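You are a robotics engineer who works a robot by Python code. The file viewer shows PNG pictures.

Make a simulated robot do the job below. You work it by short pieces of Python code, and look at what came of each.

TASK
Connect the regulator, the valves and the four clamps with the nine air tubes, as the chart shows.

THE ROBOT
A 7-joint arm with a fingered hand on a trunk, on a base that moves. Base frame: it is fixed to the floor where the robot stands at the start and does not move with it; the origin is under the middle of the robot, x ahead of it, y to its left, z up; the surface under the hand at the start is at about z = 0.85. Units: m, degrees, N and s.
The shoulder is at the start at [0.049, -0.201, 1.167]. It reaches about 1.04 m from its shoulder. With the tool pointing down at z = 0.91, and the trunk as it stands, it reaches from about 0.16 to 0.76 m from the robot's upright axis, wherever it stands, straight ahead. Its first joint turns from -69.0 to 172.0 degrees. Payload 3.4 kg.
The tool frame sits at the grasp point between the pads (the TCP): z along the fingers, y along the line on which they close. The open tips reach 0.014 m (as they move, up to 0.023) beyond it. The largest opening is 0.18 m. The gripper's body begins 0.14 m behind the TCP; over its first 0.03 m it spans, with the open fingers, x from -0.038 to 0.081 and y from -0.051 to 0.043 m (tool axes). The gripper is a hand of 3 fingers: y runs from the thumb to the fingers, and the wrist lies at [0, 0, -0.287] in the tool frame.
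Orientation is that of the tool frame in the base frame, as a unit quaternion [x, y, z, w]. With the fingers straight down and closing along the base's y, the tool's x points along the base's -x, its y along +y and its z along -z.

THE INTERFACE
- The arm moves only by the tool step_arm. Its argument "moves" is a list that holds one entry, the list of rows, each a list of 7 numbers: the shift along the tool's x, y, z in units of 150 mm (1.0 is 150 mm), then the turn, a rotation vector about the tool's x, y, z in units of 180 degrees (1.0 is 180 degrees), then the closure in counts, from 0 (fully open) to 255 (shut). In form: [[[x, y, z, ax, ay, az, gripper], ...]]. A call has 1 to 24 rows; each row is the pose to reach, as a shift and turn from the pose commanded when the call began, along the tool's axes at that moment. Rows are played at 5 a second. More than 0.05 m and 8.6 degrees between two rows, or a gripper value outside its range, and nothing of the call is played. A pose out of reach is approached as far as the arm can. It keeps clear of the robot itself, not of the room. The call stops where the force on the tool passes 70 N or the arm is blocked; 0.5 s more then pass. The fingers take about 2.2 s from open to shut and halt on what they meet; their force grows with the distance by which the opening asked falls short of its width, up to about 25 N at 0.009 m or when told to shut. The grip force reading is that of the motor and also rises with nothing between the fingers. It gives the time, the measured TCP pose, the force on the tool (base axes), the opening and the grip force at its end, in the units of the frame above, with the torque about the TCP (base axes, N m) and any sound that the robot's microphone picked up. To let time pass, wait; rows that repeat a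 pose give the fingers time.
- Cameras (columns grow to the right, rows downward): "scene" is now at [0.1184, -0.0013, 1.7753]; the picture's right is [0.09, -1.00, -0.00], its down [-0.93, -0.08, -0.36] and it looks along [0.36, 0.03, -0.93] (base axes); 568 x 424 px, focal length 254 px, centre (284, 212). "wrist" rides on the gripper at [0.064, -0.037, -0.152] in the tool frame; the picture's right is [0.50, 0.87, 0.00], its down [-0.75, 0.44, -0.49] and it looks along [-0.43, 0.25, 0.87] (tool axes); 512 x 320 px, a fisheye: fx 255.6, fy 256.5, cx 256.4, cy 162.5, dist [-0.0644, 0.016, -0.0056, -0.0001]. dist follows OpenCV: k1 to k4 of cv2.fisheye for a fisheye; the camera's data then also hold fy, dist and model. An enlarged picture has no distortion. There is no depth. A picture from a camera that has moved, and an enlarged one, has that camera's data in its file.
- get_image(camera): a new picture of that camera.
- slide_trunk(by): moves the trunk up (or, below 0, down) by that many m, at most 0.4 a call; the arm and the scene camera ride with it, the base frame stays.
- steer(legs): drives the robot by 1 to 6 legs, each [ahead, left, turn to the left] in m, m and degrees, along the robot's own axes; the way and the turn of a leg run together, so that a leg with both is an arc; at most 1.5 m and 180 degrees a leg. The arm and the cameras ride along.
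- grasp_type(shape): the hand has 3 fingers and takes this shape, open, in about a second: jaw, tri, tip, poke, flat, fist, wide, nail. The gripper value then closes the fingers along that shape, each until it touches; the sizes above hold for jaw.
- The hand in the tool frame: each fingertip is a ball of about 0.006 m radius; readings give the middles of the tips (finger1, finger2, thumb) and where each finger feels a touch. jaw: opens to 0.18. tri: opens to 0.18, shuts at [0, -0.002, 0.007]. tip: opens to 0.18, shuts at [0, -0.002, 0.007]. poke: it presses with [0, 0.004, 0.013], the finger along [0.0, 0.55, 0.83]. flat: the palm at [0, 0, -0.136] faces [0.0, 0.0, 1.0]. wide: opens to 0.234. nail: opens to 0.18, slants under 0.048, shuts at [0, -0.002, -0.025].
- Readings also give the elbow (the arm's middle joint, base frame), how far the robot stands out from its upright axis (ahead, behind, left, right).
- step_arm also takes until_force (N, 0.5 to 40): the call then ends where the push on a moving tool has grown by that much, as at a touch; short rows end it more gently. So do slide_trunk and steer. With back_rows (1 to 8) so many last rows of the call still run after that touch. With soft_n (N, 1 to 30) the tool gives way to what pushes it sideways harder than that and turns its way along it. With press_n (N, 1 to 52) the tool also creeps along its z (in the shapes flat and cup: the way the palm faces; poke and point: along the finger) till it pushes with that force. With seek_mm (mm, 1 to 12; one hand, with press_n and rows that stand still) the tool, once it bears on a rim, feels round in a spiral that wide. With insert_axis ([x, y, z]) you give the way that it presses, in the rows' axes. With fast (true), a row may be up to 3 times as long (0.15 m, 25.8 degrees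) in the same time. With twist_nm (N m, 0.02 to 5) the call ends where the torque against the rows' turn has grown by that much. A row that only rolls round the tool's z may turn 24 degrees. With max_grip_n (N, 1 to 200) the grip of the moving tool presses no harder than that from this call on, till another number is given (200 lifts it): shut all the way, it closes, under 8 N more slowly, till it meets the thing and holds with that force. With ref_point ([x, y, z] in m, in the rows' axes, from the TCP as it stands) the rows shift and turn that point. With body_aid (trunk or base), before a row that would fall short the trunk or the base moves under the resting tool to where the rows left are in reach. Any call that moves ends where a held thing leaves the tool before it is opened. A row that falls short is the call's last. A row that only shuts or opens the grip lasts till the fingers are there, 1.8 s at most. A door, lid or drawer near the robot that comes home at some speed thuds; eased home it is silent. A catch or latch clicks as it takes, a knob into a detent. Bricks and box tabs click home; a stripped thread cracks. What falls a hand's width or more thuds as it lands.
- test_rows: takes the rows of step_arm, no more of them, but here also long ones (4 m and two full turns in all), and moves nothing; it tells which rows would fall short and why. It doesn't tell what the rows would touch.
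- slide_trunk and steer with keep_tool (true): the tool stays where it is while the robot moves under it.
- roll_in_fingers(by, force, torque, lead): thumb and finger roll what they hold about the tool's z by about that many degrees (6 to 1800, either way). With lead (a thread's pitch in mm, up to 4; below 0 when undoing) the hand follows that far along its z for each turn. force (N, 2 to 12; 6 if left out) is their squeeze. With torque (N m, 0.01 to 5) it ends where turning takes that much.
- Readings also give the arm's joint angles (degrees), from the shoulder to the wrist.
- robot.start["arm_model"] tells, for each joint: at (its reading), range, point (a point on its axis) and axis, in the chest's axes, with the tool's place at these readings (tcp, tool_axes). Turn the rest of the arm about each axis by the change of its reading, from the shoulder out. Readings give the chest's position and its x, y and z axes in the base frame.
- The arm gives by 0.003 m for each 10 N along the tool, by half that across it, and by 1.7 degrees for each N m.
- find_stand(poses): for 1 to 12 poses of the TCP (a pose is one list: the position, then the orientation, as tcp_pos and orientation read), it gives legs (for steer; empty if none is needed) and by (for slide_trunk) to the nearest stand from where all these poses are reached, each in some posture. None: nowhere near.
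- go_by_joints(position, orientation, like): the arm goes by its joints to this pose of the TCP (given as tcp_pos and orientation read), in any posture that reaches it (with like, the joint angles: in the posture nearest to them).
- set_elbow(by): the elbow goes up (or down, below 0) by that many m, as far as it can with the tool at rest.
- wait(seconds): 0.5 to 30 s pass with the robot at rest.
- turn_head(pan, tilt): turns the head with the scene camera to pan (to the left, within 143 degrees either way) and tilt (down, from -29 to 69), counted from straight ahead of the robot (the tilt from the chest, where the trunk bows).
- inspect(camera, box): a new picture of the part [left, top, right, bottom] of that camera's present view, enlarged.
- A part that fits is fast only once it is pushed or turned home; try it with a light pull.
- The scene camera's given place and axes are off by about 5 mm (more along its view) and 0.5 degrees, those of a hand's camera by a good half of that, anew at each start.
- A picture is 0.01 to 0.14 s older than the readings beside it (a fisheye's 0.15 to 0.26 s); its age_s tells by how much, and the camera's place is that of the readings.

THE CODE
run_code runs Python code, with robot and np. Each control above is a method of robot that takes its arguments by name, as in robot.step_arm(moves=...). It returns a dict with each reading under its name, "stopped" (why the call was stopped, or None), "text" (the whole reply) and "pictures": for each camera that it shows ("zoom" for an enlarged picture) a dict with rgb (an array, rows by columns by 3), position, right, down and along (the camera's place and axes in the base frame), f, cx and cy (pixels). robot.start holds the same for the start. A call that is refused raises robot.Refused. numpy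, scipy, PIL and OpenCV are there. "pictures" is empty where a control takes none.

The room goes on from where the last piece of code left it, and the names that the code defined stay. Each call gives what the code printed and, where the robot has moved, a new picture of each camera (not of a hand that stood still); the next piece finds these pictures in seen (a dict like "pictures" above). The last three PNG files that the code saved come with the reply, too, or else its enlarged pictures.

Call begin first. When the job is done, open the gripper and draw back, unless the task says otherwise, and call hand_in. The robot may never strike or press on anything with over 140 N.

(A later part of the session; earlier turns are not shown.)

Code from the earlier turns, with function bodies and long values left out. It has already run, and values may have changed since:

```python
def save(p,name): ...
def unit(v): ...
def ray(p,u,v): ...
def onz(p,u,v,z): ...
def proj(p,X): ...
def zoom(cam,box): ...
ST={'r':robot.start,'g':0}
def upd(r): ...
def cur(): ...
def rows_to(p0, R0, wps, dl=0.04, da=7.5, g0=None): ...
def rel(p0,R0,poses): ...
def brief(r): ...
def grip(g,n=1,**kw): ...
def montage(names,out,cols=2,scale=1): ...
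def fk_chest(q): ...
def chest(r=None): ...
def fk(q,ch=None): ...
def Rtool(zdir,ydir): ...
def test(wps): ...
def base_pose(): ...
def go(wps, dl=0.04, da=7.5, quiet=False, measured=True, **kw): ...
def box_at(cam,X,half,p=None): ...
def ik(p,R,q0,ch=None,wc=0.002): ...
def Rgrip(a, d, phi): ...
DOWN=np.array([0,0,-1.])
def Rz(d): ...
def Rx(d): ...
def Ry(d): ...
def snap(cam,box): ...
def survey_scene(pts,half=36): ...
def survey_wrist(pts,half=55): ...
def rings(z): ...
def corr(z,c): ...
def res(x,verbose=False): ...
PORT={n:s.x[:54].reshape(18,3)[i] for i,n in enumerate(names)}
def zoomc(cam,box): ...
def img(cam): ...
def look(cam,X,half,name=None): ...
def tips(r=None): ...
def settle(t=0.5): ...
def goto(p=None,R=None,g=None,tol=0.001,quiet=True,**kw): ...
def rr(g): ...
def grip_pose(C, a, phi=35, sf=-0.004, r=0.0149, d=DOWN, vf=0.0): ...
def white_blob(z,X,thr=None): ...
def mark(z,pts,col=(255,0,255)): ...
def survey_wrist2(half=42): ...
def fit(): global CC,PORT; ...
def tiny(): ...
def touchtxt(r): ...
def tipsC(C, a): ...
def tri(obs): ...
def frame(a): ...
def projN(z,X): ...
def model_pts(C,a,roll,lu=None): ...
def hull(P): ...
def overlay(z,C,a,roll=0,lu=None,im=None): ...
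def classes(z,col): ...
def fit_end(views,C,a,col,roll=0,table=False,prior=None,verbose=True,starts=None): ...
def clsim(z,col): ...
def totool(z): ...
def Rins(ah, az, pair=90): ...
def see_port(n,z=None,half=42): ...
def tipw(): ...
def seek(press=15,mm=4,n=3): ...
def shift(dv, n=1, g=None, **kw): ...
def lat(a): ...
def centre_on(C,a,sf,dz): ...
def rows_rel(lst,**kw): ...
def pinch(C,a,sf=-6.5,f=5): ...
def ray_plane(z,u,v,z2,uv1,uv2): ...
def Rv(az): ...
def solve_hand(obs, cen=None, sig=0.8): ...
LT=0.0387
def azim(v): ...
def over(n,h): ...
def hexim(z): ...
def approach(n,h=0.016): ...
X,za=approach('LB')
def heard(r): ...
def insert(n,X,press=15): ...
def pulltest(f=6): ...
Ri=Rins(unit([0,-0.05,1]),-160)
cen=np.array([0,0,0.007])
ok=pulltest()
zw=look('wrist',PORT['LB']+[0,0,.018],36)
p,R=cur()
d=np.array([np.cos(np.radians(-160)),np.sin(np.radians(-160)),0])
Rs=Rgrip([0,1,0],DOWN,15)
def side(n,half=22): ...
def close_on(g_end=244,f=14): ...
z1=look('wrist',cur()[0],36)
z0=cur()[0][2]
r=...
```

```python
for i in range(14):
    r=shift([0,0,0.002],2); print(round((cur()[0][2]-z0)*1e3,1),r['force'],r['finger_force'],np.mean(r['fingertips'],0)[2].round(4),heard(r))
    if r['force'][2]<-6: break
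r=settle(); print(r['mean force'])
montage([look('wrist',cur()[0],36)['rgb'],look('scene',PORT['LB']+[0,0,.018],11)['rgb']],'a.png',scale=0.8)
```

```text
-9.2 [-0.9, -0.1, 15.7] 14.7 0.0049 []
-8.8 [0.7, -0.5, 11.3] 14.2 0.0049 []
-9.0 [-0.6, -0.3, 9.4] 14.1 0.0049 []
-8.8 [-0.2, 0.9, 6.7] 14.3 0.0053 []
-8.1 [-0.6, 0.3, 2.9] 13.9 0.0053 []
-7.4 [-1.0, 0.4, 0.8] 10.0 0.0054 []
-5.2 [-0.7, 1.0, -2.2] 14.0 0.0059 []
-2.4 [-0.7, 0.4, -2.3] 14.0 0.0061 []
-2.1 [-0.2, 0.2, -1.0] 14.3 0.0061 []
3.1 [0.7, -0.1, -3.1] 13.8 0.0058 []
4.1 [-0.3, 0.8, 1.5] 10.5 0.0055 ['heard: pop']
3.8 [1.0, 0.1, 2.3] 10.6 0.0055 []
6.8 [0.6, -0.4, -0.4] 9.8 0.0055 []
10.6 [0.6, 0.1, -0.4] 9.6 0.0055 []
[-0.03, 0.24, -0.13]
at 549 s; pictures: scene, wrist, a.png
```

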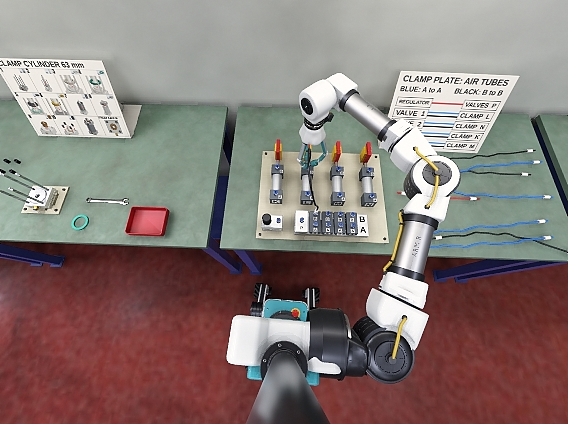

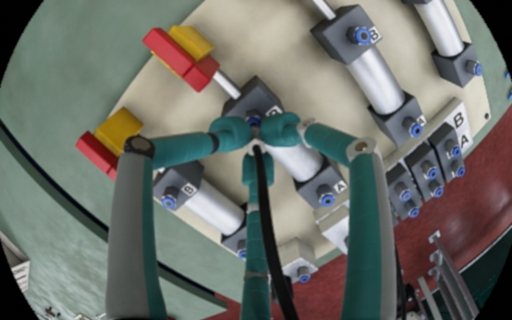

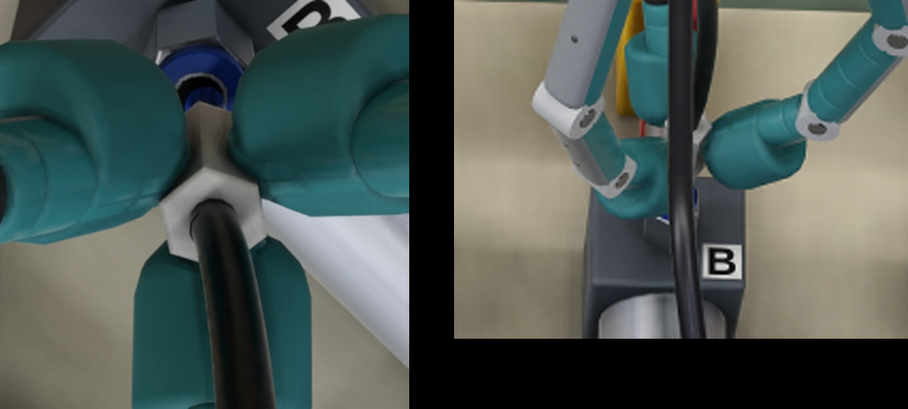

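```python
zt=totool(look('wrist',cur()[0],36))
B,ah,tiph=solve_hand([(zt,0,264,277)]+[(zt,0.022,256,175)],sig=0.5)
print(tipw()-X)
log=[]
for i in range(26):
    r=shift([0,0,-0.0015],1); dep=(X[2]-tipw()[2])*1e3-(np.mean(r['fingertips'],0)[2]-0.0055)*-1e3
    print(round(dep,1),r['force'],r['finger_force'],heard(r))
    if r['force'][2]>21: break
montage([look('wrist',cur()[0],36)['rgb'],look('scene',PORT['LB']+[0,0,.018],11)['rgb']],'a.png',scale=0.8)
```

```text
rear [ 0.0001  0.0007 -0.0034] axis [ 0.0344 -0.0724  0.9968] phi 4.6 tip [ 0.0014 -0.0021  0.0352] res [-0.1 -0.  -0.1 -0.  -0.1 -0.3 -0.  -0.5]
[ 0.0017 -0.0003  0.0029]
-2.8 [0.2, 0.6, 0.2] 9.4 []
-0.6 [0.7, 0.3, -0.7] 10.0 []
1.9 [0.8, -0.3, 1.7] 10.1 []
2.5 [1.4, -0.2, 2.3] 14.2 []
2.2 [0.9, 0.2, 3.7] 14.0 []
6.6 [-0.1, -0.2, 2.2] 14.4 []
6.8 [0.6, -0.8, 3.3] 14.3 []
7.3 [1.0, -0.3, 4.6] 13.4 []
7.5 [0.7, -0.8, 5.5] 13.7 []
8.1 [0.2, -0.8, 8.4] 14.4 []
8.1 [0.0, -0.3, 8.4] 14.0 []
10.8 [0.8, -1.4, 10.4] 13.9 []
10.9 [0.3, -0.4, 10.7] 13.4 []
14.1 [-0.7, -1.0, 8.6] 13.9 ['heard: snap']
15.2 [-0.7, -1.6, 9.3] 13.8 []
15.5 [-0.5, -1.4, 11.4] 13.8 []
15.8 [-0.5, -1.4, 13.8] 14.3 []
16.1 [-0.9, -3.0, 16.2] 13.8 []
16.8 [-2.2, -0.8, 18.1] 14.3 []
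16.9 [-0.9, -2.6, 18.9] 13.7 []
17.0 [-0.8, -2.5, 20.5] 14.3 []
18.8 [-0.4, -2.4, 22.3] 13.6 []
at 560 s; pictures: scene, wrist, a.png
```

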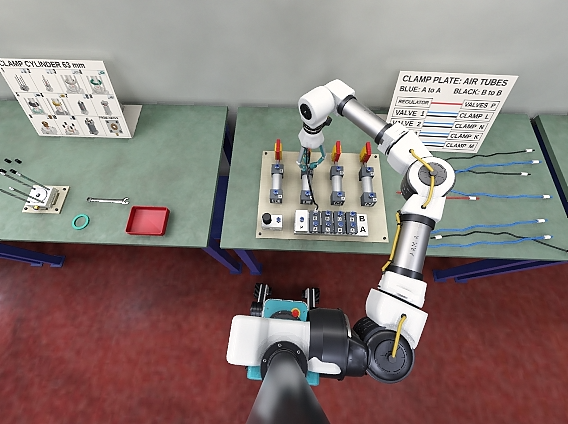

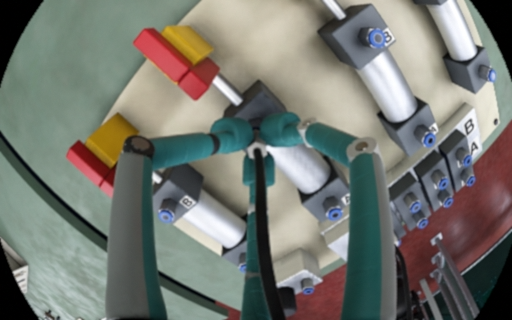

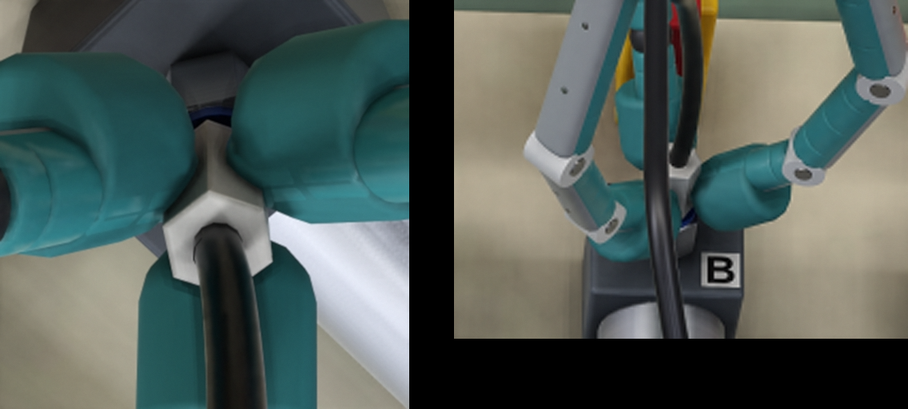

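```python
r=shift([0,0,0.009],6); r=settle(); print('unloaded',r['mean force'])
z0=cur()[0][2]; zs=[look('wrist',cur()[0],30)['rgb']]
for i in range(7):
    r=shift([0,0,0.0015],1); f1=r['force'][2]; r=settle(); print(round((cur()[0][2]-z0)*1e3,1),f1,r['mean force'],r['finger_force'],np.mean(r['fingertips'],0)[2].round(4),heard(r))
    if r['mean force'][2]<-6 or cur()[0][2]-z0>0.005: break
zs.append(look('wrist',cur()[0],30)['rgb'])
montage(zs,'a.png',scale=0.8)
```

```text
unloaded [-0.84, -0.59, 5.4]
0.0 4.7 [-0.81, -0.61, 4.23] 13.5 0.0055 []
0.7 1.5 [-0.56, -0.25, 1.58] 9.6 0.0053 []
2.1 0.7 [-0.35, 0.19, -1.36] 10.5 0.0057 []
2.3 -2.0 [-0.66, 1.06, -1.92] 14.3 0.0058 []
1.8 -4.7 [-0.99, 1.02, -5.93] 13.6 0.0056 []
3.5 -7.8 [-1.18, -0.14, -8.06] 13.8 0.0056 []
at 568 s; pictures: scene, wrist, a.png
```

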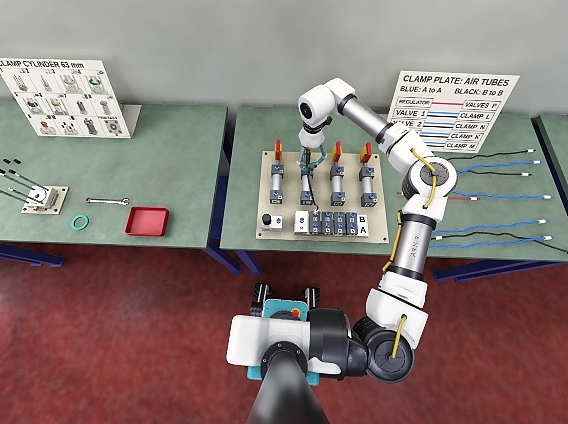

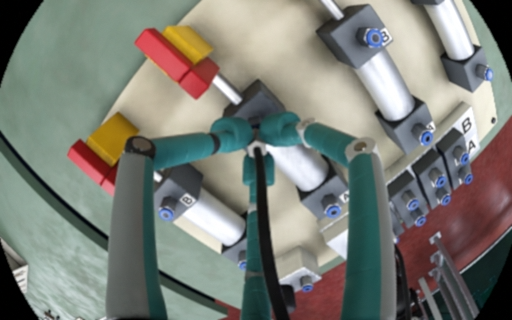

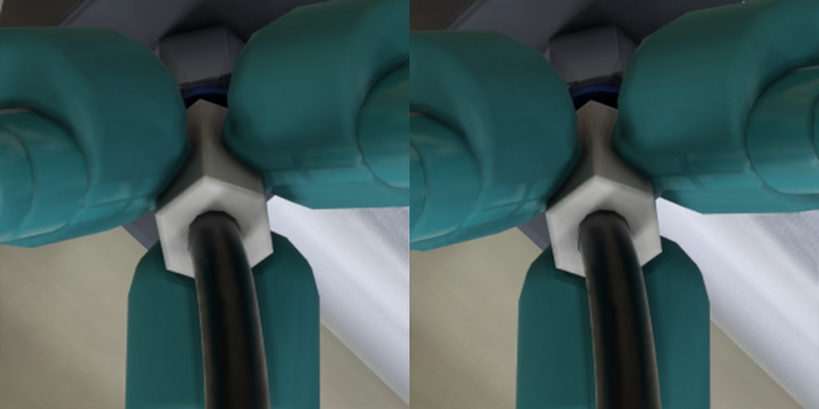

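```python
r=shift([0,0,-0.005],3); print(r['force'])
r=grip(208,2); settle()
zw=look('wrist',PORT['LB']+[0,0,.018],36)
p,R=cur()
r=go([(p+[0,0,0.05],R),(p-d*0.035+[0,0,0.10],R),(p-d*0.05+[0,0,0.18],R)],dl=0.012,until_force=6)
r=go([([.58,.48,1.18],Rv(-130),200),([.52,.38,1.12],Rgrip([0,1,0],DOWN,60))],dl=0.03); settle()
montage([side('LB'),side('1B'),look('scene',[.5,.05,.86],60)['rgb']],'a.png',cols=3,scale=0.8)
```

```text
[-1.7, -0.3, 1.1]
t=578.9 p=[0.6212, 0.6099, 1.1263] F=[0.1, 0.0, 0.1] T=[0.02, -0.01, 0.0] w=0.0331 ff=0.1 q=[116.6, 7.4, -100.3, 36.8, -70.7, 105.8, 9.6] stop=None
t=581.9 p=[0.5198, 0.3803, 1.1194] F=[-0.1, 0.8, -0.1] T=[-0.01, -0.01, 0.0] w=0.0391 ff=0.2 q=[107.9, 59.2, -86.3, 75.8, -58.7, 95.7, -67.0] stop=None
at 582 s; pictures: scene, wrist, a.png
```

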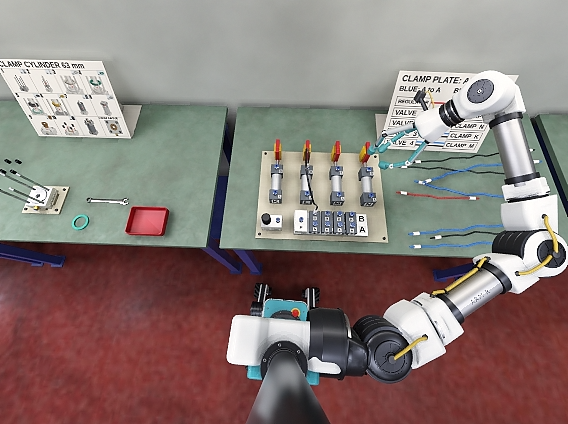

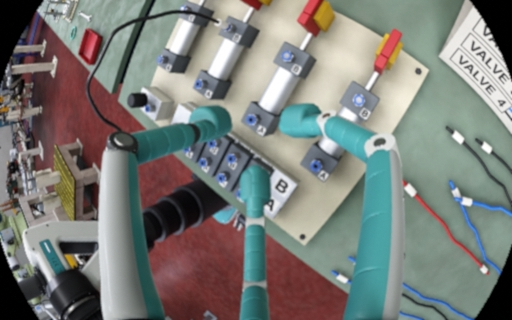

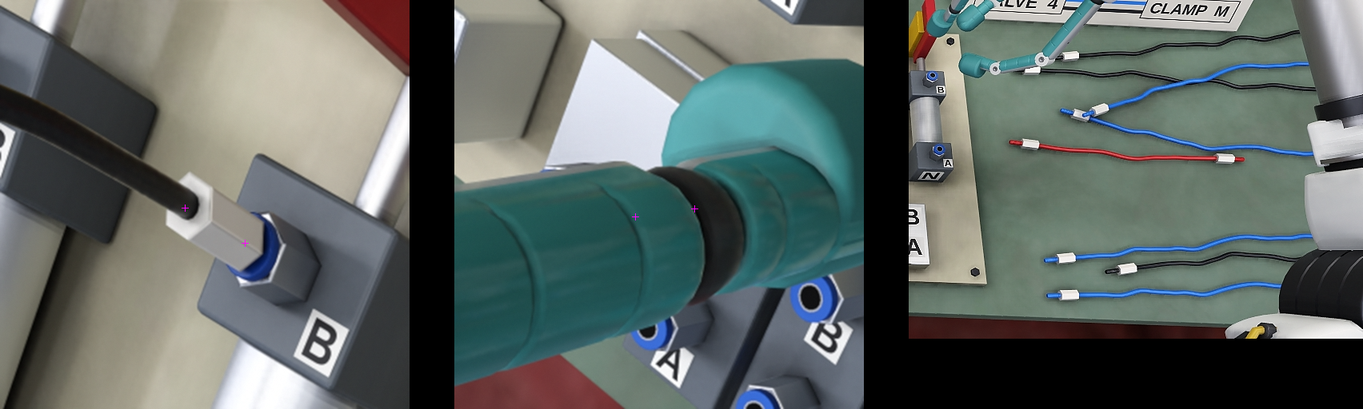

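```python
DONE={'1B':'black','LB':'black'}
def drive(x,y,**kw):
    bx,by,h=ST['r']['robot x, y, heading']; d=Rz(-h)@np.array([x-bx,y-by,0])
    r=upd(robot.steer(legs=[[float(d[0]),float(d[1]),float(-h)]],**kw)); r=settle(1.0); print('base',r['robot x, y, heading'],r['tcp_pos'],r['stopped']); return r
r=drive(-0.05,0.38)
Cg=np.array([.585,.12,.865])
r=go([([.575,.10,0.95],Rgrip([-0.3,1,0],DOWN,40),200)],dl=0.025); settle(0.8)
za=look('wrist',Cg,50); zb=look('scene',Cg,22)
montage([mark(za,[Cg]),mark(zb,[Cg])],'a.png')
```

```text
base [-0.0547, 0.3827, -0.0] [0.5219, 0.1368, 1.1219] None
t=589.2 p=[0.5763, 0.0924, 0.9509] F=[0.0, -0.5, -0.1] T=[0.02, 0.01, -0.02] w=0.0391 ff=0.0 q=[84.4, 45.8, -85.6, 37.3, -46.4, 103.9, -112.5] stop=None
at 590 s; pictures: scene, wrist, a.png
```

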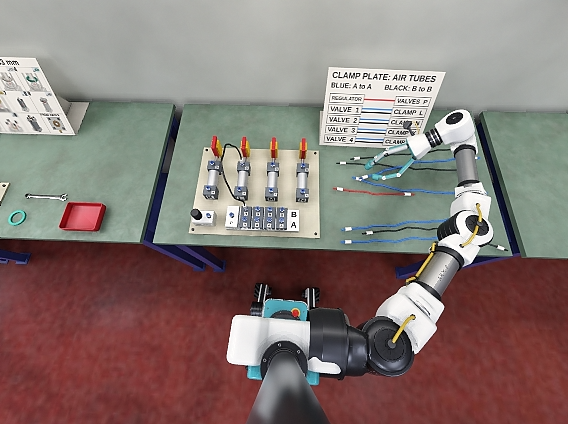

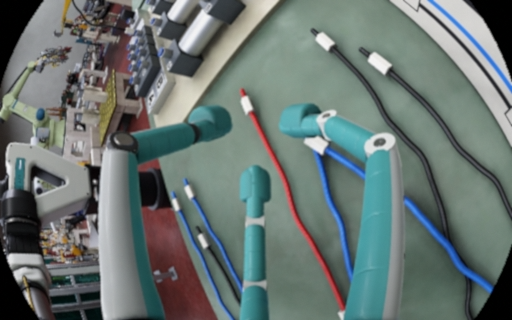

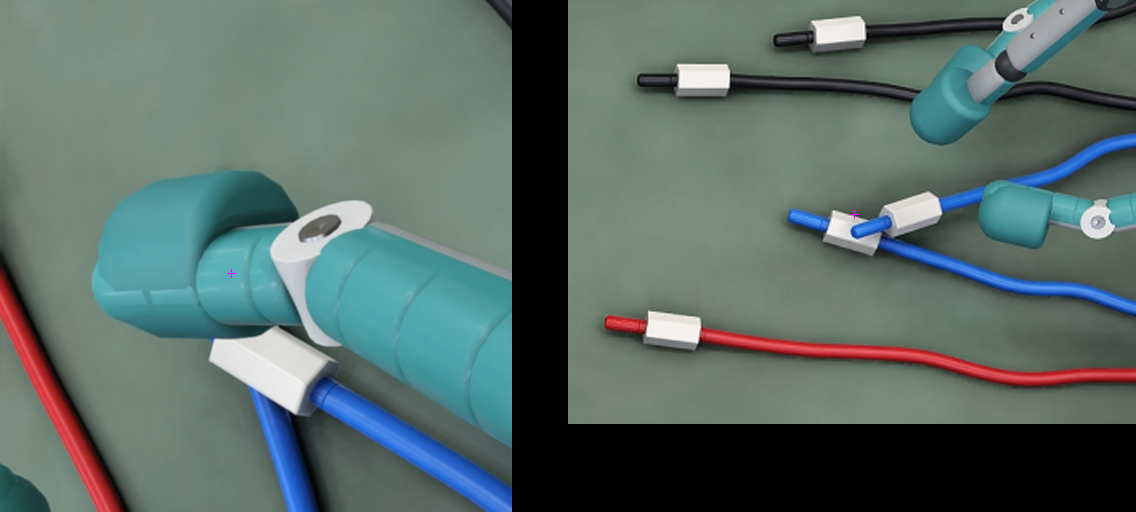

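```python
B_,e=tri([(za,320,393),(zb,372,203)]); T_=onz(zb,285,232,0.866); print(B_,e,T_,np.linalg.norm(T_-B_))
a=unit(T_-B_);C=B_+a*0.011
def hover(C,a,phi=37,h=0.018,g=222,back=0.008):
    p,R=grip_pose(C,a,phi=phi,sf=-0.006-back,r=0.0132,vf=-0.003)
    t=test([(p+[0,0,h],R,g),(p,R,g)])
    if 'every row' not in t: print(t); return None
    r=go([(p+[0,0,h+0.03],R,g)],dl=0.02,quiet=True); r=go([(p+[0,0,h],R,g)],dl=0.01,quiet=True,until_force=4); settle(0.8)
    return R
def measure(C,a,col,table=False,roll=0,show=True):
    za=look('wrist',C+a*0.005,42); zb=look('scene',C,22)
    C2,a2,ro2,lu2=fit_end([za,zb],C,a,col,roll=roll,table=table)
    print('tips',tipsC(C2,a2))
    if show: montage([overlay(za,C2,a2,ro2,lu2),overlay(zb,C2,a2,ro2,lu2)],'a.png',scale=0.8)
    return C2,a2
R=hover(C,a)
C,a=measure(C,a,'blue')
```

```text
[0.5903 0.0851 0.8706] [0.2 0.2] [0.5756 0.121  0.866 ] 0.03905977975446652
fit [0.5844 0.0976 0.869 ] [-0.4456  0.8909  0.0885] roll -32.4 score 362.8
tips [[-21.8, -14.5, 17.1], [-19.1, 15.5, 15.9], [-0.3, -1.2, 34.4]]
at 594 s; pictures: scene, wrist, a.png
```

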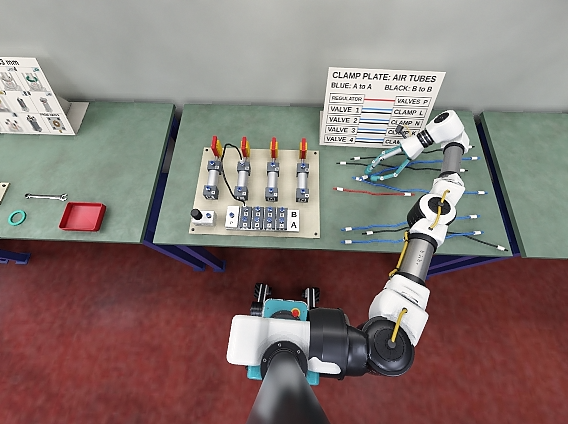

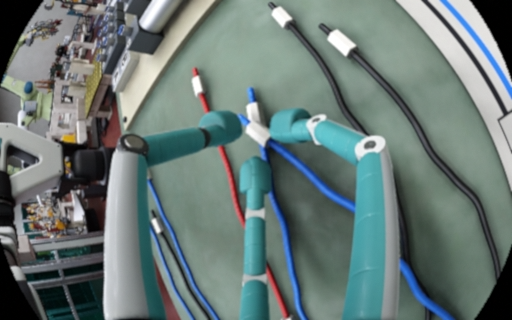

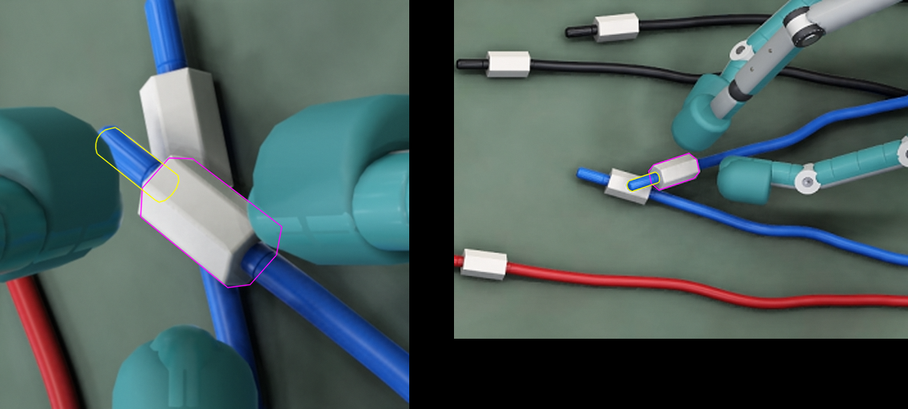

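```python
def grab(C,a,phi=35,sf=-0.0075,vf=-0.0035,g=220):
    p,R=grip_pose(C,a,phi=phi,sf=sf,r=0.0125,vf=vf)
    goto(p+[0,0,0.012],R,g,dl=0.01)
    t=np.array(tipsC(C,a)); dv=p-cur()[0]
    r=shift(dv,8,until_force=3.5); print('at',tipsC(C,a),r['force'],bool(r['stopped']))
    z1=look('wrist',cur()[0],36)
    for g in (229,237):
        r=grip(g,2,max_grip_n=5); print(g,r['gripper_width'],r['finger_force'],r['fingertips'])
    z2=look('wrist',cur()[0],36)
    r=grip(243,2,max_grip_n=10); r=shift([0,0,0.02],4); r=settle(); print('held',r['gripper_width'],r['finger_force'],r['fingertips'],touchtxt(r))
    z3=look('wrist',cur()[0],36)
    montage([z1['rgb'],z2['rgb'],z3['rgb']],'a.png',cols=3,scale=0.7)
a=unit([a[0],a[1],0.04]); C=C-[0,0,0.001]
grab(C,a)
```

```text
SHORT [ 0.0047 -0.0096  0.0104] 11.89244907006619 ['out of reach, approached as far as the arm can: row 1 (row 1: joint 6 at its end (1 is at the shoulder); short by 0.007 m and 6.0 degrees)']
at [[-10.1, -14.5, -5.8], [-8.5, 17.3, -5.4], [10.3, -0.1, 13.8]] [0.1, 0.9, 0.7] False
229 0.0174 0.1 [[0.014, 0.0078, 0.008], [-0.0141, 0.0083, 0.0067], [0.0001, -0.0152, 0.007]]
237 0.0154 4.8 [[0.0108, 0.005, 0.0074], [-0.0106, 0.0047, 0.0072], [-0.0001, -0.0107, 0.0048]]
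held 0.0133 9.7 [[0.01, 0.0059, 0.0075], [-0.0104, 0.0062, 0.0063], [0.0007, -0.0078, 0.0049]] ['touch: [[0.0071, 0.0057, 0.0059], [-0.0068, 0.0054, 0.0055], [-0.0001, -0.0041, 0.0083]]']
at 603 s; pictures: scene, wrist, a.png
```

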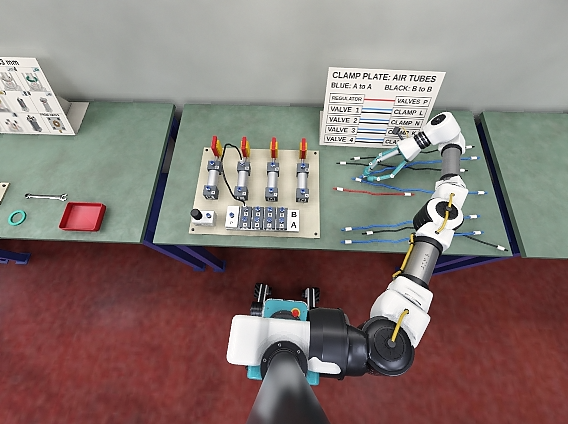

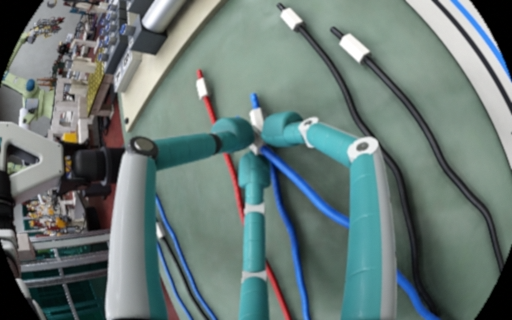

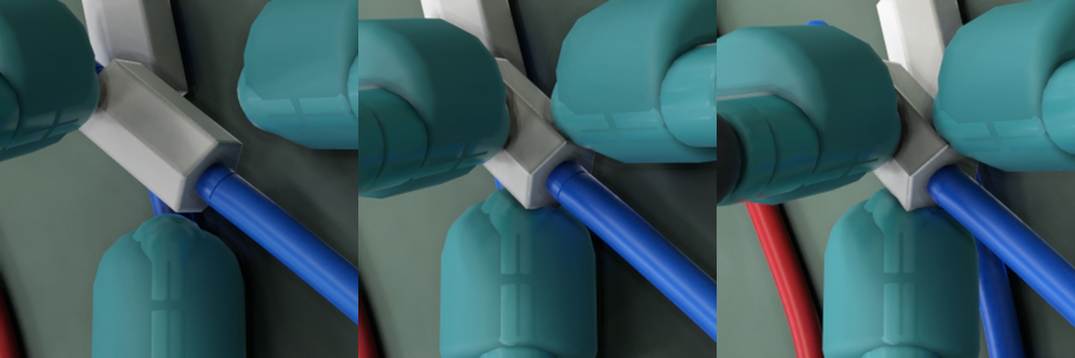

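```python
zs=[]
for g,f in ((246,14),(248,18)):
    r=grip(g,2,max_grip_n=f); r=settle(1.5); print(f,r['gripper_width'],r['finger_force'],r['fingertips'],touchtxt(r))
    zs.append(look('wrist',cur()[0],36)['rgb'])
zs.append(look('scene',cur()[0],16)['rgb'])
montage(zs,'a.png',cols=3,scale=0.7)
```

```text
14 0.0119 13.8 [[0.0102, 0.0054, 0.0058], [-0.0088, 0.0047, 0.006], [-0.0002, -0.0059, 0.0049]] ['touch: [[0.0066, 0.0055, 0.0058], [-0.0062, 0.0056, 0.006], [0.001, -0.0021, 0.0077]]']
18 0.0111 18.2 [[0.0102, 0.0054, 0.0058], [-0.0088, 0.0047, 0.006], [-0.0002, -0.0059, 0.0048]] ['touch: [[0.0074, 0.0049, 0.0059], [-0.0062, 0.0051, 0.0061], [0.0013, -0.0022, 0.0068]]']
at 608 s; pictures: scene, wrist, a.png
```

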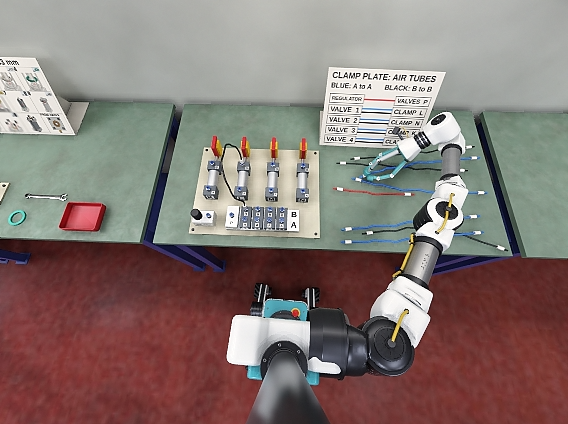

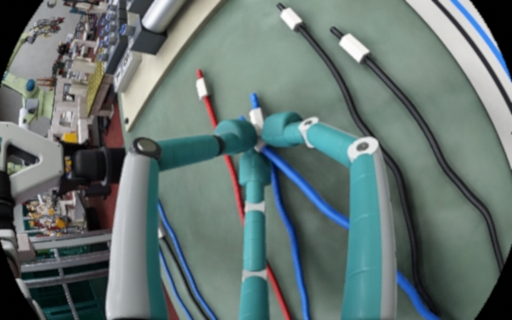

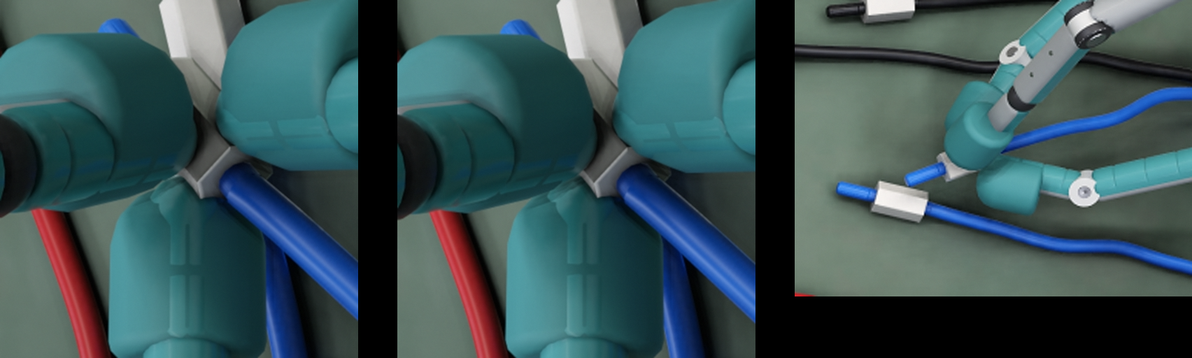

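```python
r=grip(243,2,max_grip_n=8)
zw=totool(look('wrist',cur()[0],36)); zs=totool(look('scene',cur()[0],16))
B,ah,tiph=solve_hand([(zw,0,336,266),(zw,LT,171,48),(zs,LT,161,256)],sig=4)
ze=look('scene',[.5,.28,.862],60)
im=ze['rgb'].astype(int); beige=(im[...,0]-im[...,2]>12)&(im[...,0]>140)&(abs(im[...,0]-im[...,1])<14)
E=[]
for v in range(60,380,20):
    u=np.where(beige[v,150:420])[0]
    if len(u)>10: E.append(onz(ze,u.max()+151,v+.5,0.863))
E=np.array(E); k=np.polyfit(E[:,0],E[:,1],1); print(E[:,:2].round(3).tolist(),k)
def edge_y(x): return float(np.polyval(k_edge,x))
k_edge=k
montage([mark(ze,E)],'a.png',cols=1,scale=0.7)
```

```text
rear [0.0026 0.0073 0.0016] axis [ 0.0218 -0.5505  0.8346] phi 33.4 tip [ 0.0035 -0.014   0.0339] res [-0.1 -0.   0.   0.   0.1 -0.1 -0.7 -0.6 -0.4  0.5]
[[0.698, 0.385], [0.677, 0.289], [0.649, 0.288], [0.621, 0.286], [0.594, 0.285], [0.567, 0.284], [0.541, 0.283], [0.523, 0.187], [0.49, 0.28], [0.465, 0.279], [0.441, 0.278], [0.417, 0.276], [0.393, 0.276], [0.37, 0.275], [0.347, 0.274], [0.325, 0.272]] [0.1224 0.2189]
at 609 s; pictures: scene, wrist, a.png
```

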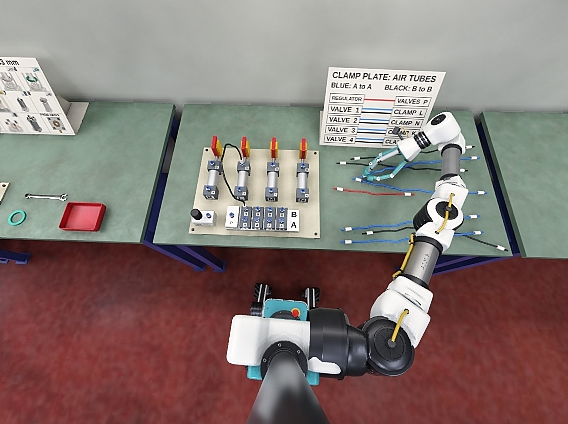

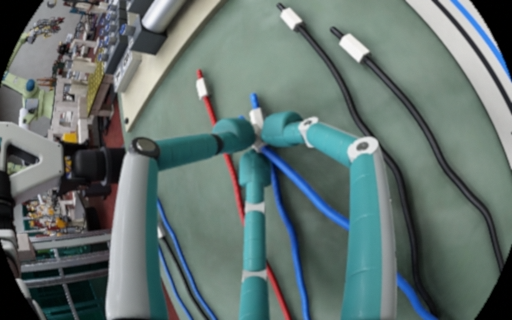

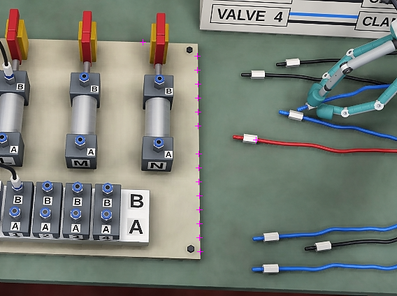

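```python
k_edge=np.array([0.048,0.272-0.048*0.325]); PLZ=0.863
def Rhold(ah,aw):
    dt=unit(np.array([0,1.,0])-ah*ah[1]); dw=unit(DOWN-aw*(aw@DOWN))
    return np.array([aw,dw,np.cross(aw,dw)]).T@np.array([ah,dt,np.cross(ah,dt)])
aw=unit([-0.2,1,0.06]); R=Rhold(ah,aw)
Tt=np.array([0.57,edge_y(0.57)+0.009,PLZ+0.004])
pp=Tt-R@tiph
print(test([(pp+[0,0,0.02],R,243),(pp,R,243)])[:100])
r=go([(pp+[0.01,-0.06,0.02],R),(pp+[0,0,0.012],R)],dl=0.025,da=6)
r=go([(pp+[0,0,-0.003],R)],dl=0.002,until_force=2,quiet=True); print(tipw(),r['force'],r['stopped'])
r=grip(220,2); r=shift([0,-0.004,0.015],2); settle(0.8)
C,a=measure(Tt-aw*0.0277,aw,'blue')
```

```text
every row is in reach
fingertips at the last pose, as now bent (base frame): [[0.586, 0.262, 0.863],
t=612.3 p=[0.579, 0.256, 0.8828] F=[-0.1, 0.2, 0.5] T=[0.03, -0.01, 0.0] w=0.0127 ff=8.2 q=[72.0, 41.2, -81.0, 52.3, -39.9, 83.8, -103.1] stop=None
[0.5699 0.2942 0.8644] [-0.8, 0.0, 0.0] None
fit [0.5728 0.2688 0.8636] [-0.2538  0.9657  0.0552] roll -10.8 score 285.2
tips [[-14.8, -12.6, 9.1], [-12.7, 20.5, 9.5], [1.1, 2.9, 33.2]]
at 617 s; pictures: scene, wrist, a.png
```

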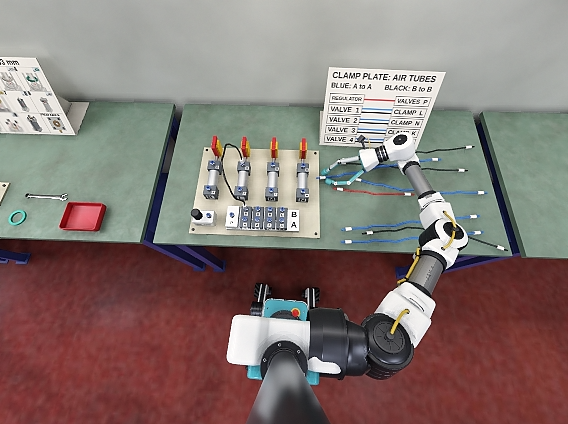

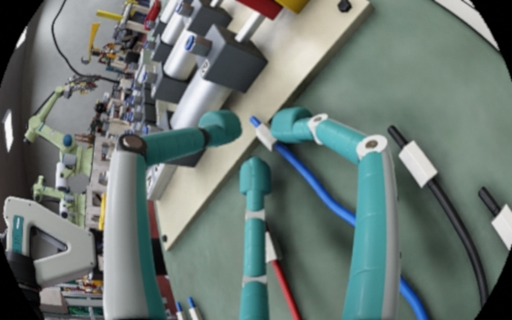

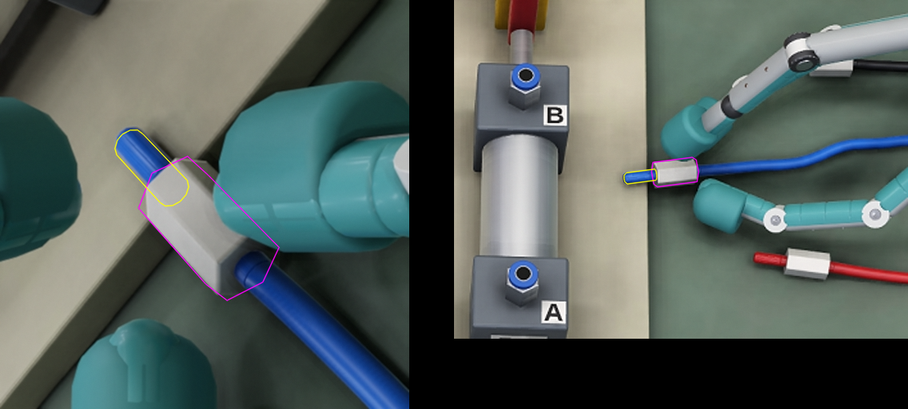

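```python
grab(C,a,phi=33,sf=-0.0045,vf=-0.0035)
r=grip(245,2,max_grip_n=14); r=settle(1.5); print(r['gripper_width'],r['finger_force'],r['fingertips'],touchtxt(r))
save(look('wrist',cur()[0],36),'b.png')
```

```text
at [[-4.6, -18.5, -6.2], [-4.1, 14.6, -6.3], [10.5, -2.0, 17.7]] [0.2, -0.5, -0.2] False
229 0.0168 0.1 [[0.0139, 0.0085, 0.0078], [-0.014, 0.0077, 0.0072], [0.0001, -0.016, 0.0076]]
237 0.0117 0.0 [[0.0121, 0.0069, 0.007], [-0.0115, 0.0061, 0.0078], [-0.0001, -0.0132, 0.0075]]
held 0.0111 5.4 [[0.0113, 0.0069, 0.0068], [-0.0094, 0.0061, 0.0071], [0.0004, -0.0087, 0.0074]] ['touch: [[0.0066, 0.0039, 0.0059], [-0.0061, 0.0045, 0.0058], [-0.0003, -0.0045, 0.0077]]']
0.0105 10.9 [[0.0098, 0.0064, 0.0064], [-0.0094, 0.0058, 0.0078], [0.0002, -0.008, 0.0056]] ['touch: [[0.0072, 0.0038, 0.0057], [-0.0064, 0.0042, 0.0064], [0.0, -0.004, 0.0078]]']
at 630 s; pictures: scene, wrist, a.png, b.png
```

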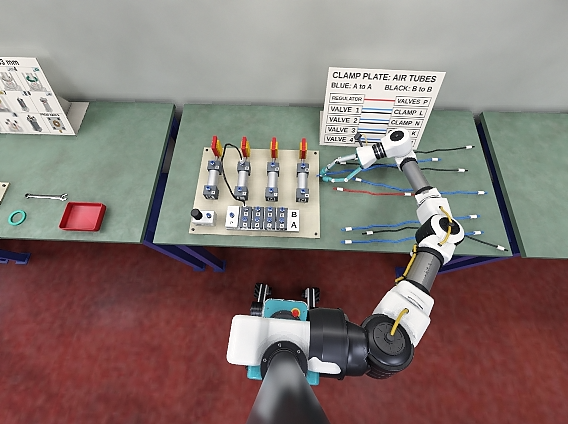

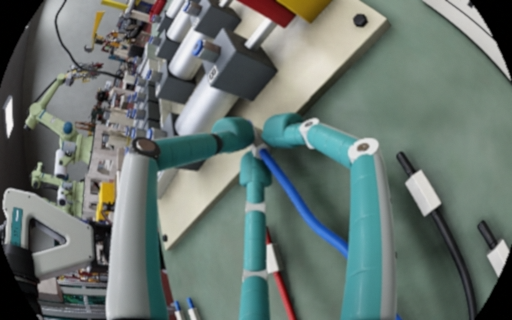

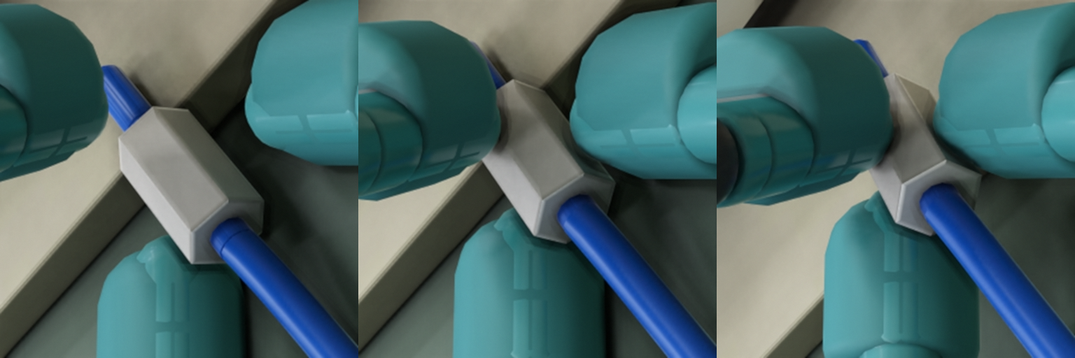

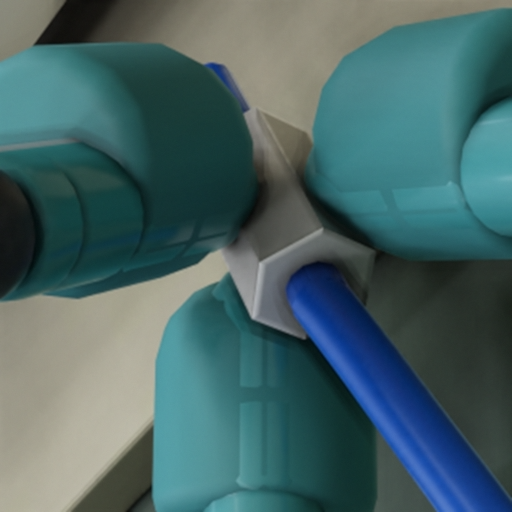

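```python
r=grip(247,2,max_grip_n=16)
def held(): 
    r=ST['r']; ok=r['gripper_width']>0.008 and r['finger_force']>3
    if not ok: print('GRIP?',r['gripper_width'],r['finger_force'],r['fingertips'])
    return ok
Rh=Rgrip([0,1,0],DOWN,12)
p,R=cur()
r=go([([p[0]-0.02,p[1]-0.06,1.05],R),([.52,.17,1.25],Rh),([.46,.18,1.41],Rh)],dl=0.025)
r=settle(1.0); print(held(),r['fingertips'])
za=look('scene',[.5,0.05,.95],70)
save(za,'a.png')
```

```text
t=636.0 p=[0.4625, 0.1828, 1.4104] F=[0.0, 0.0, -0.1] T=[0.04, -0.02, -0.01] w=0.0105 ff=14.3 q=[102.2, 61.2, -63.7, 75.9, -23.1, 85.1, -54.6] stop=None
True [[0.0087, 0.0063, 0.0067], [-0.0084, 0.0062, 0.0059], [-0.0001, -0.0076, 0.006]]
at 637 s; pictures: scene, wrist, a.png
```

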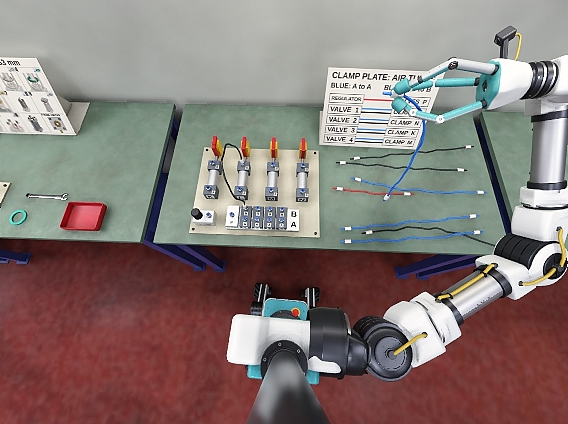

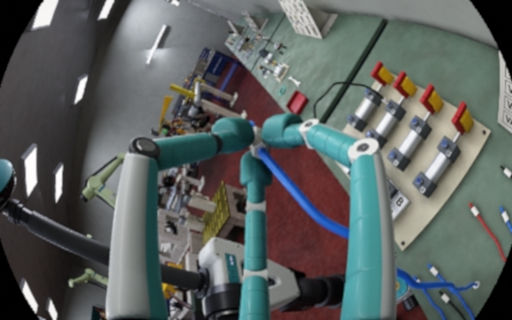

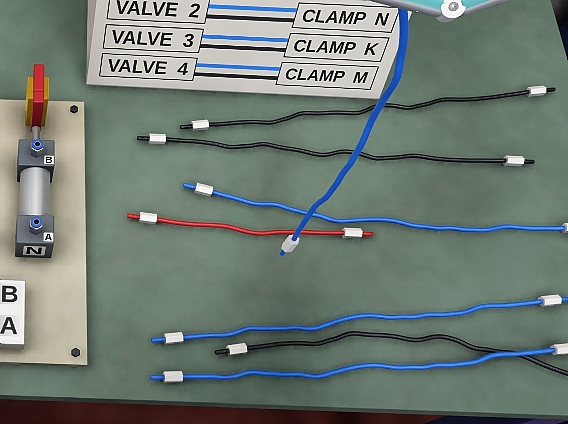

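```python
r=drive(-0.22,0.47)
ah=unit([0,-0.2,1]); tiph=np.array([0,-0.005,0.037])
Ri=Rins(ah,-150)
W=[(np.array([.19,.40,1.38]),Rh,247),(np.array([.19,.48,1.18]),Rins(ah,-100),247),(np.array([.22,.53,1.08]),Ri,247),(PORT['1A']+[0,0,0.04]-Ri@tiph,Ri,247)]
print(test(W)[:200])
r=go(W[:3],dl=0.02,da=5); r=settle(1.0); print(held(),r['fingertips'])
montage([look('wrist',cur()[0],36)['rgb'],look('scene',[.3,.55,.95],70)['rgb']],'a.png')
```

```text
base [-0.2239, 0.4757, 0.0] [0.289, 0.2737, 1.4112] None
every row is in reach
fingertips at the last pose, as now bent (base frame): [[0.346, 0.543, 0.998], [0.338, 0.559, 0.997], [0.353, 0.558, 0.994]]
t=651.2 p=[0.2207, 0.5294, 1.0787] F=[-0.2, -0.7, 0.2] T=[0.02, -0.04, 0.01] w=0.0105 ff=14.0 q=[128.3, 11.2, -112.2, 84.3, -48.9, 90.4, 33.0] stop=None
True [[0.0088, 0.0044, 0.0058], [-0.009, 0.0053, 0.0059], [0.0002, -0.0076, 0.0062]]
at 652 s; pictures: scene, wrist, a.png
```

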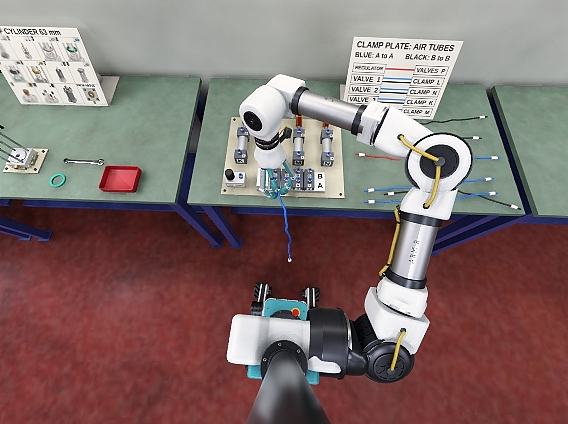

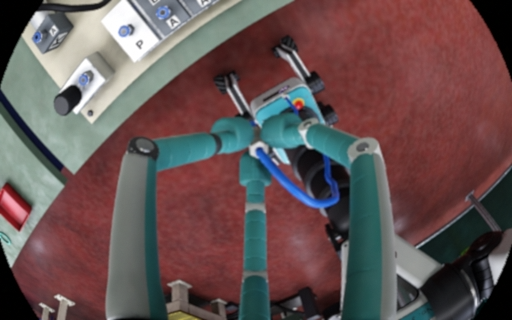

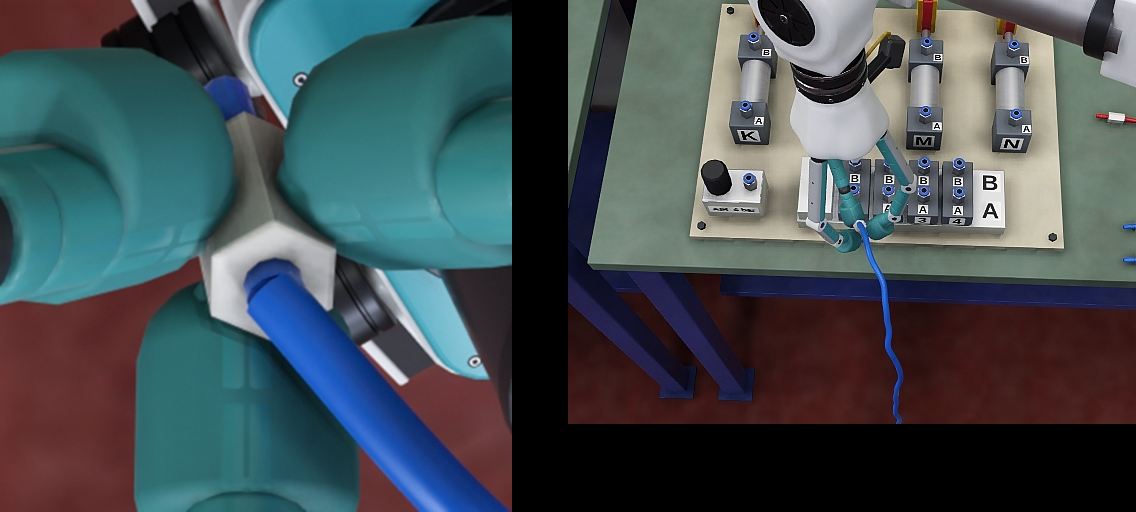

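```python
B,ah,tiph=solve_hand([(totool(look('wrist',cur()[0],36)),0,270,281),(totool(look('wrist',cur()[0],36)),LT,228,102)])
Ri=Rins(ah,123)
W=[(np.array([.25,.56,1.07]),Rins(ah,165),247),(PORT['1A']+[-0.03,0,0.07]-Ri@tiph,Ri,247),(PORT['1A']+[0,0,0.03]-Ri@tiph,Ri,247)]
print(test(W)[:200])
r=go(W,dl=0.015,da=5)
X,za=approach('1A')
zw=look('wrist',cur()[0],36); print(ST['r']['fingertips'])
montage([mark(za,[X,tipw()]),hexim(zw)],'a.png')
```

```text
rear [-0.0004  0.0019 -0.0021] axis [ 0.031  -0.1581  0.9869] phi 9.3 tip [ 0.0008 -0.0042  0.0361] res [ 0.1 -0.   0.  -0.   0.2  0.1  0.  -0.2]
every row is in reach
fingertips at the last pose, as now bent (base frame): [[0.335, 0.552, 0.987], [0.35, 0.562, 0.988], [0.349, 0.546, 0.985]]
t=659.1 p=[0.3451, 0.5511, 0.9921] F=[0.1, 0.4, 0.1] T=[-0.05, -0.02, 0.01] w=0.0119 ff=16.4 q=[124.0, 10.9, -126.9, 75.7, -43.5, 67.6, 102.8] stop=None
port seen [0.3454 0.5536 0.926 ] survey [0.3455 0.5536 0.926 ] tip [0.3455 0.5551 0.9426] [0.46, -0.21, -0.2]
[[0.0088, 0.0044, 0.0058], [-0.009, 0.0046, 0.0058], [0.0003, -0.0083, 0.0058]]
at 661 s; pictures: scene, wrist, a.png
```

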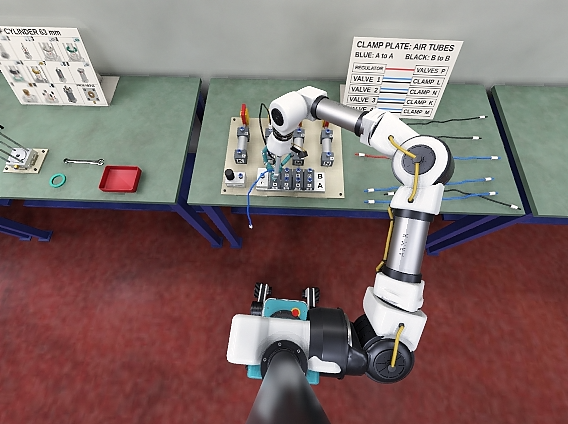

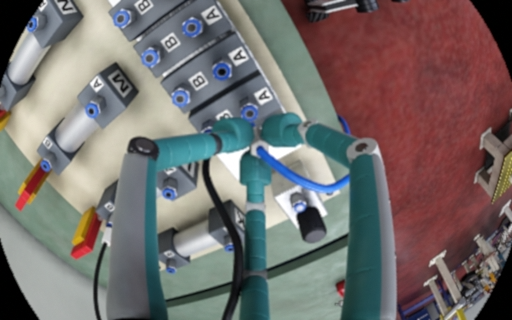

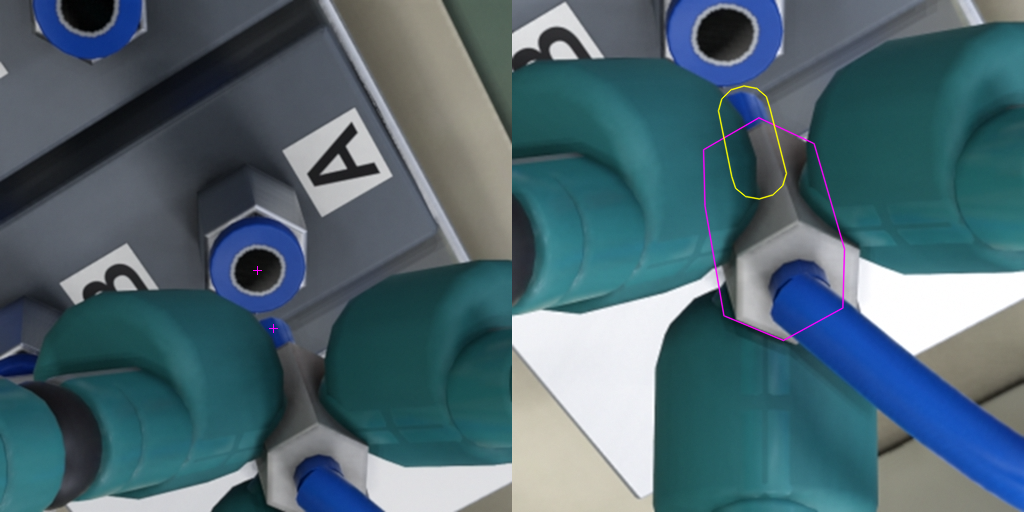

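```python
def depth(X): return (X[2]-tipw()[2])*1e3+(np.mean(ST['r']['fingertips'],0)[2]-0.0058)*1e3
def push_home(X,fmax=21,first=True):
    if first:
        d=X-tipw(); r=shift([d[0],d[1],d[2]+0.003],3)
    L=[];snap=False
    for i in range(34):
        r=shift([0,0,-0.0015],1); dep=depth(X); h=heard(r); F=r['force']
        snap|=any('snap' in s for s in h)
        L.append(f"{dep:.1f}:{F[2]:.0f}"+('*' if h else ''))
        if r['stopped']: print('stopped',r['stopped']); break
        if F[2]>7.5 and dep<4.5: print(' '.join(L)); print('ON RIM',F); return False
        if r['gripper_width']<0.007: print(' '.join(L)); print('GRIP LOST',r['fingertips']); return False
        if F[2]>fmax or dep>23: break
    print(' '.join(L),'snap',snap,'F',r['force'],r['fingertips'])
    return snap
def pull_check():
    for i in range(12):
        f=ST['r']['force'][2]
        if f<4: break
        shift([0,0,min(0.004,max(0.0015,(f-2)*0.00055))],2)
    r=settle(); z0=cur()[0][2]; L=[f"0:{r['mean force'][2]:.1f}"]; ok=False
    for i in range(9):
        r=shift([0,0,0.0015],1); r=settle(); dz=(cur()[0][2]-z0)*1e3; L.append(f"{dz:.1f}:{r['mean force'][2]:.1f}")
        if r['mean force'][2]<-6: ok=True; break
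        if dz>5.5: break
    print('pull',' '.join(L),'HOLDS' if ok else 'LOOSE')
    if ok: shift([0,0,-0.0045],2)
    return ok
B,ah,tiph=solve_hand([(totool(zw),0,285,285),(totool(zw),LT,227,114)])
ok=push_home(X)
if ok: ok=pull_check()
montage([look('wrist',cur()[0],36)['rgb']],'a.png',cols=1,scale=0.8)
```

```text
rear [ 0.0007  0.0027 -0.0037] axis [-0.011  -0.1845  0.9828] phi 10.7 tip [ 0.0002 -0.0045  0.0344] res [-0.3  0.1 -0.1  0.  -0.6 -0.8 -0.2 -0.5]
-1.6:-1 0.4:1 1.6:2 3.4:2 3.6:4 5.8:3 5.9:3 7.2:6 7.6:8 8.2:9 9.1:11 8.9:12 10.2:13 14.6:9* 15.2:11 15.6:12 15.9:15 16.4:18 16.4:20 16.9:22 snap True F [0.6, -4.2, 22.0] [[0.0094, 0.0059, 0.0062], [-0.0074, 0.0063, 0.0065], [-0.0006, -0.0058, 0.0045]]
pull 0:0.6 0.3:-1.6 0.6:-4.3 1.4:-8.9 HOLDS
at 682 s; pictures: scene, wrist, a.png
```

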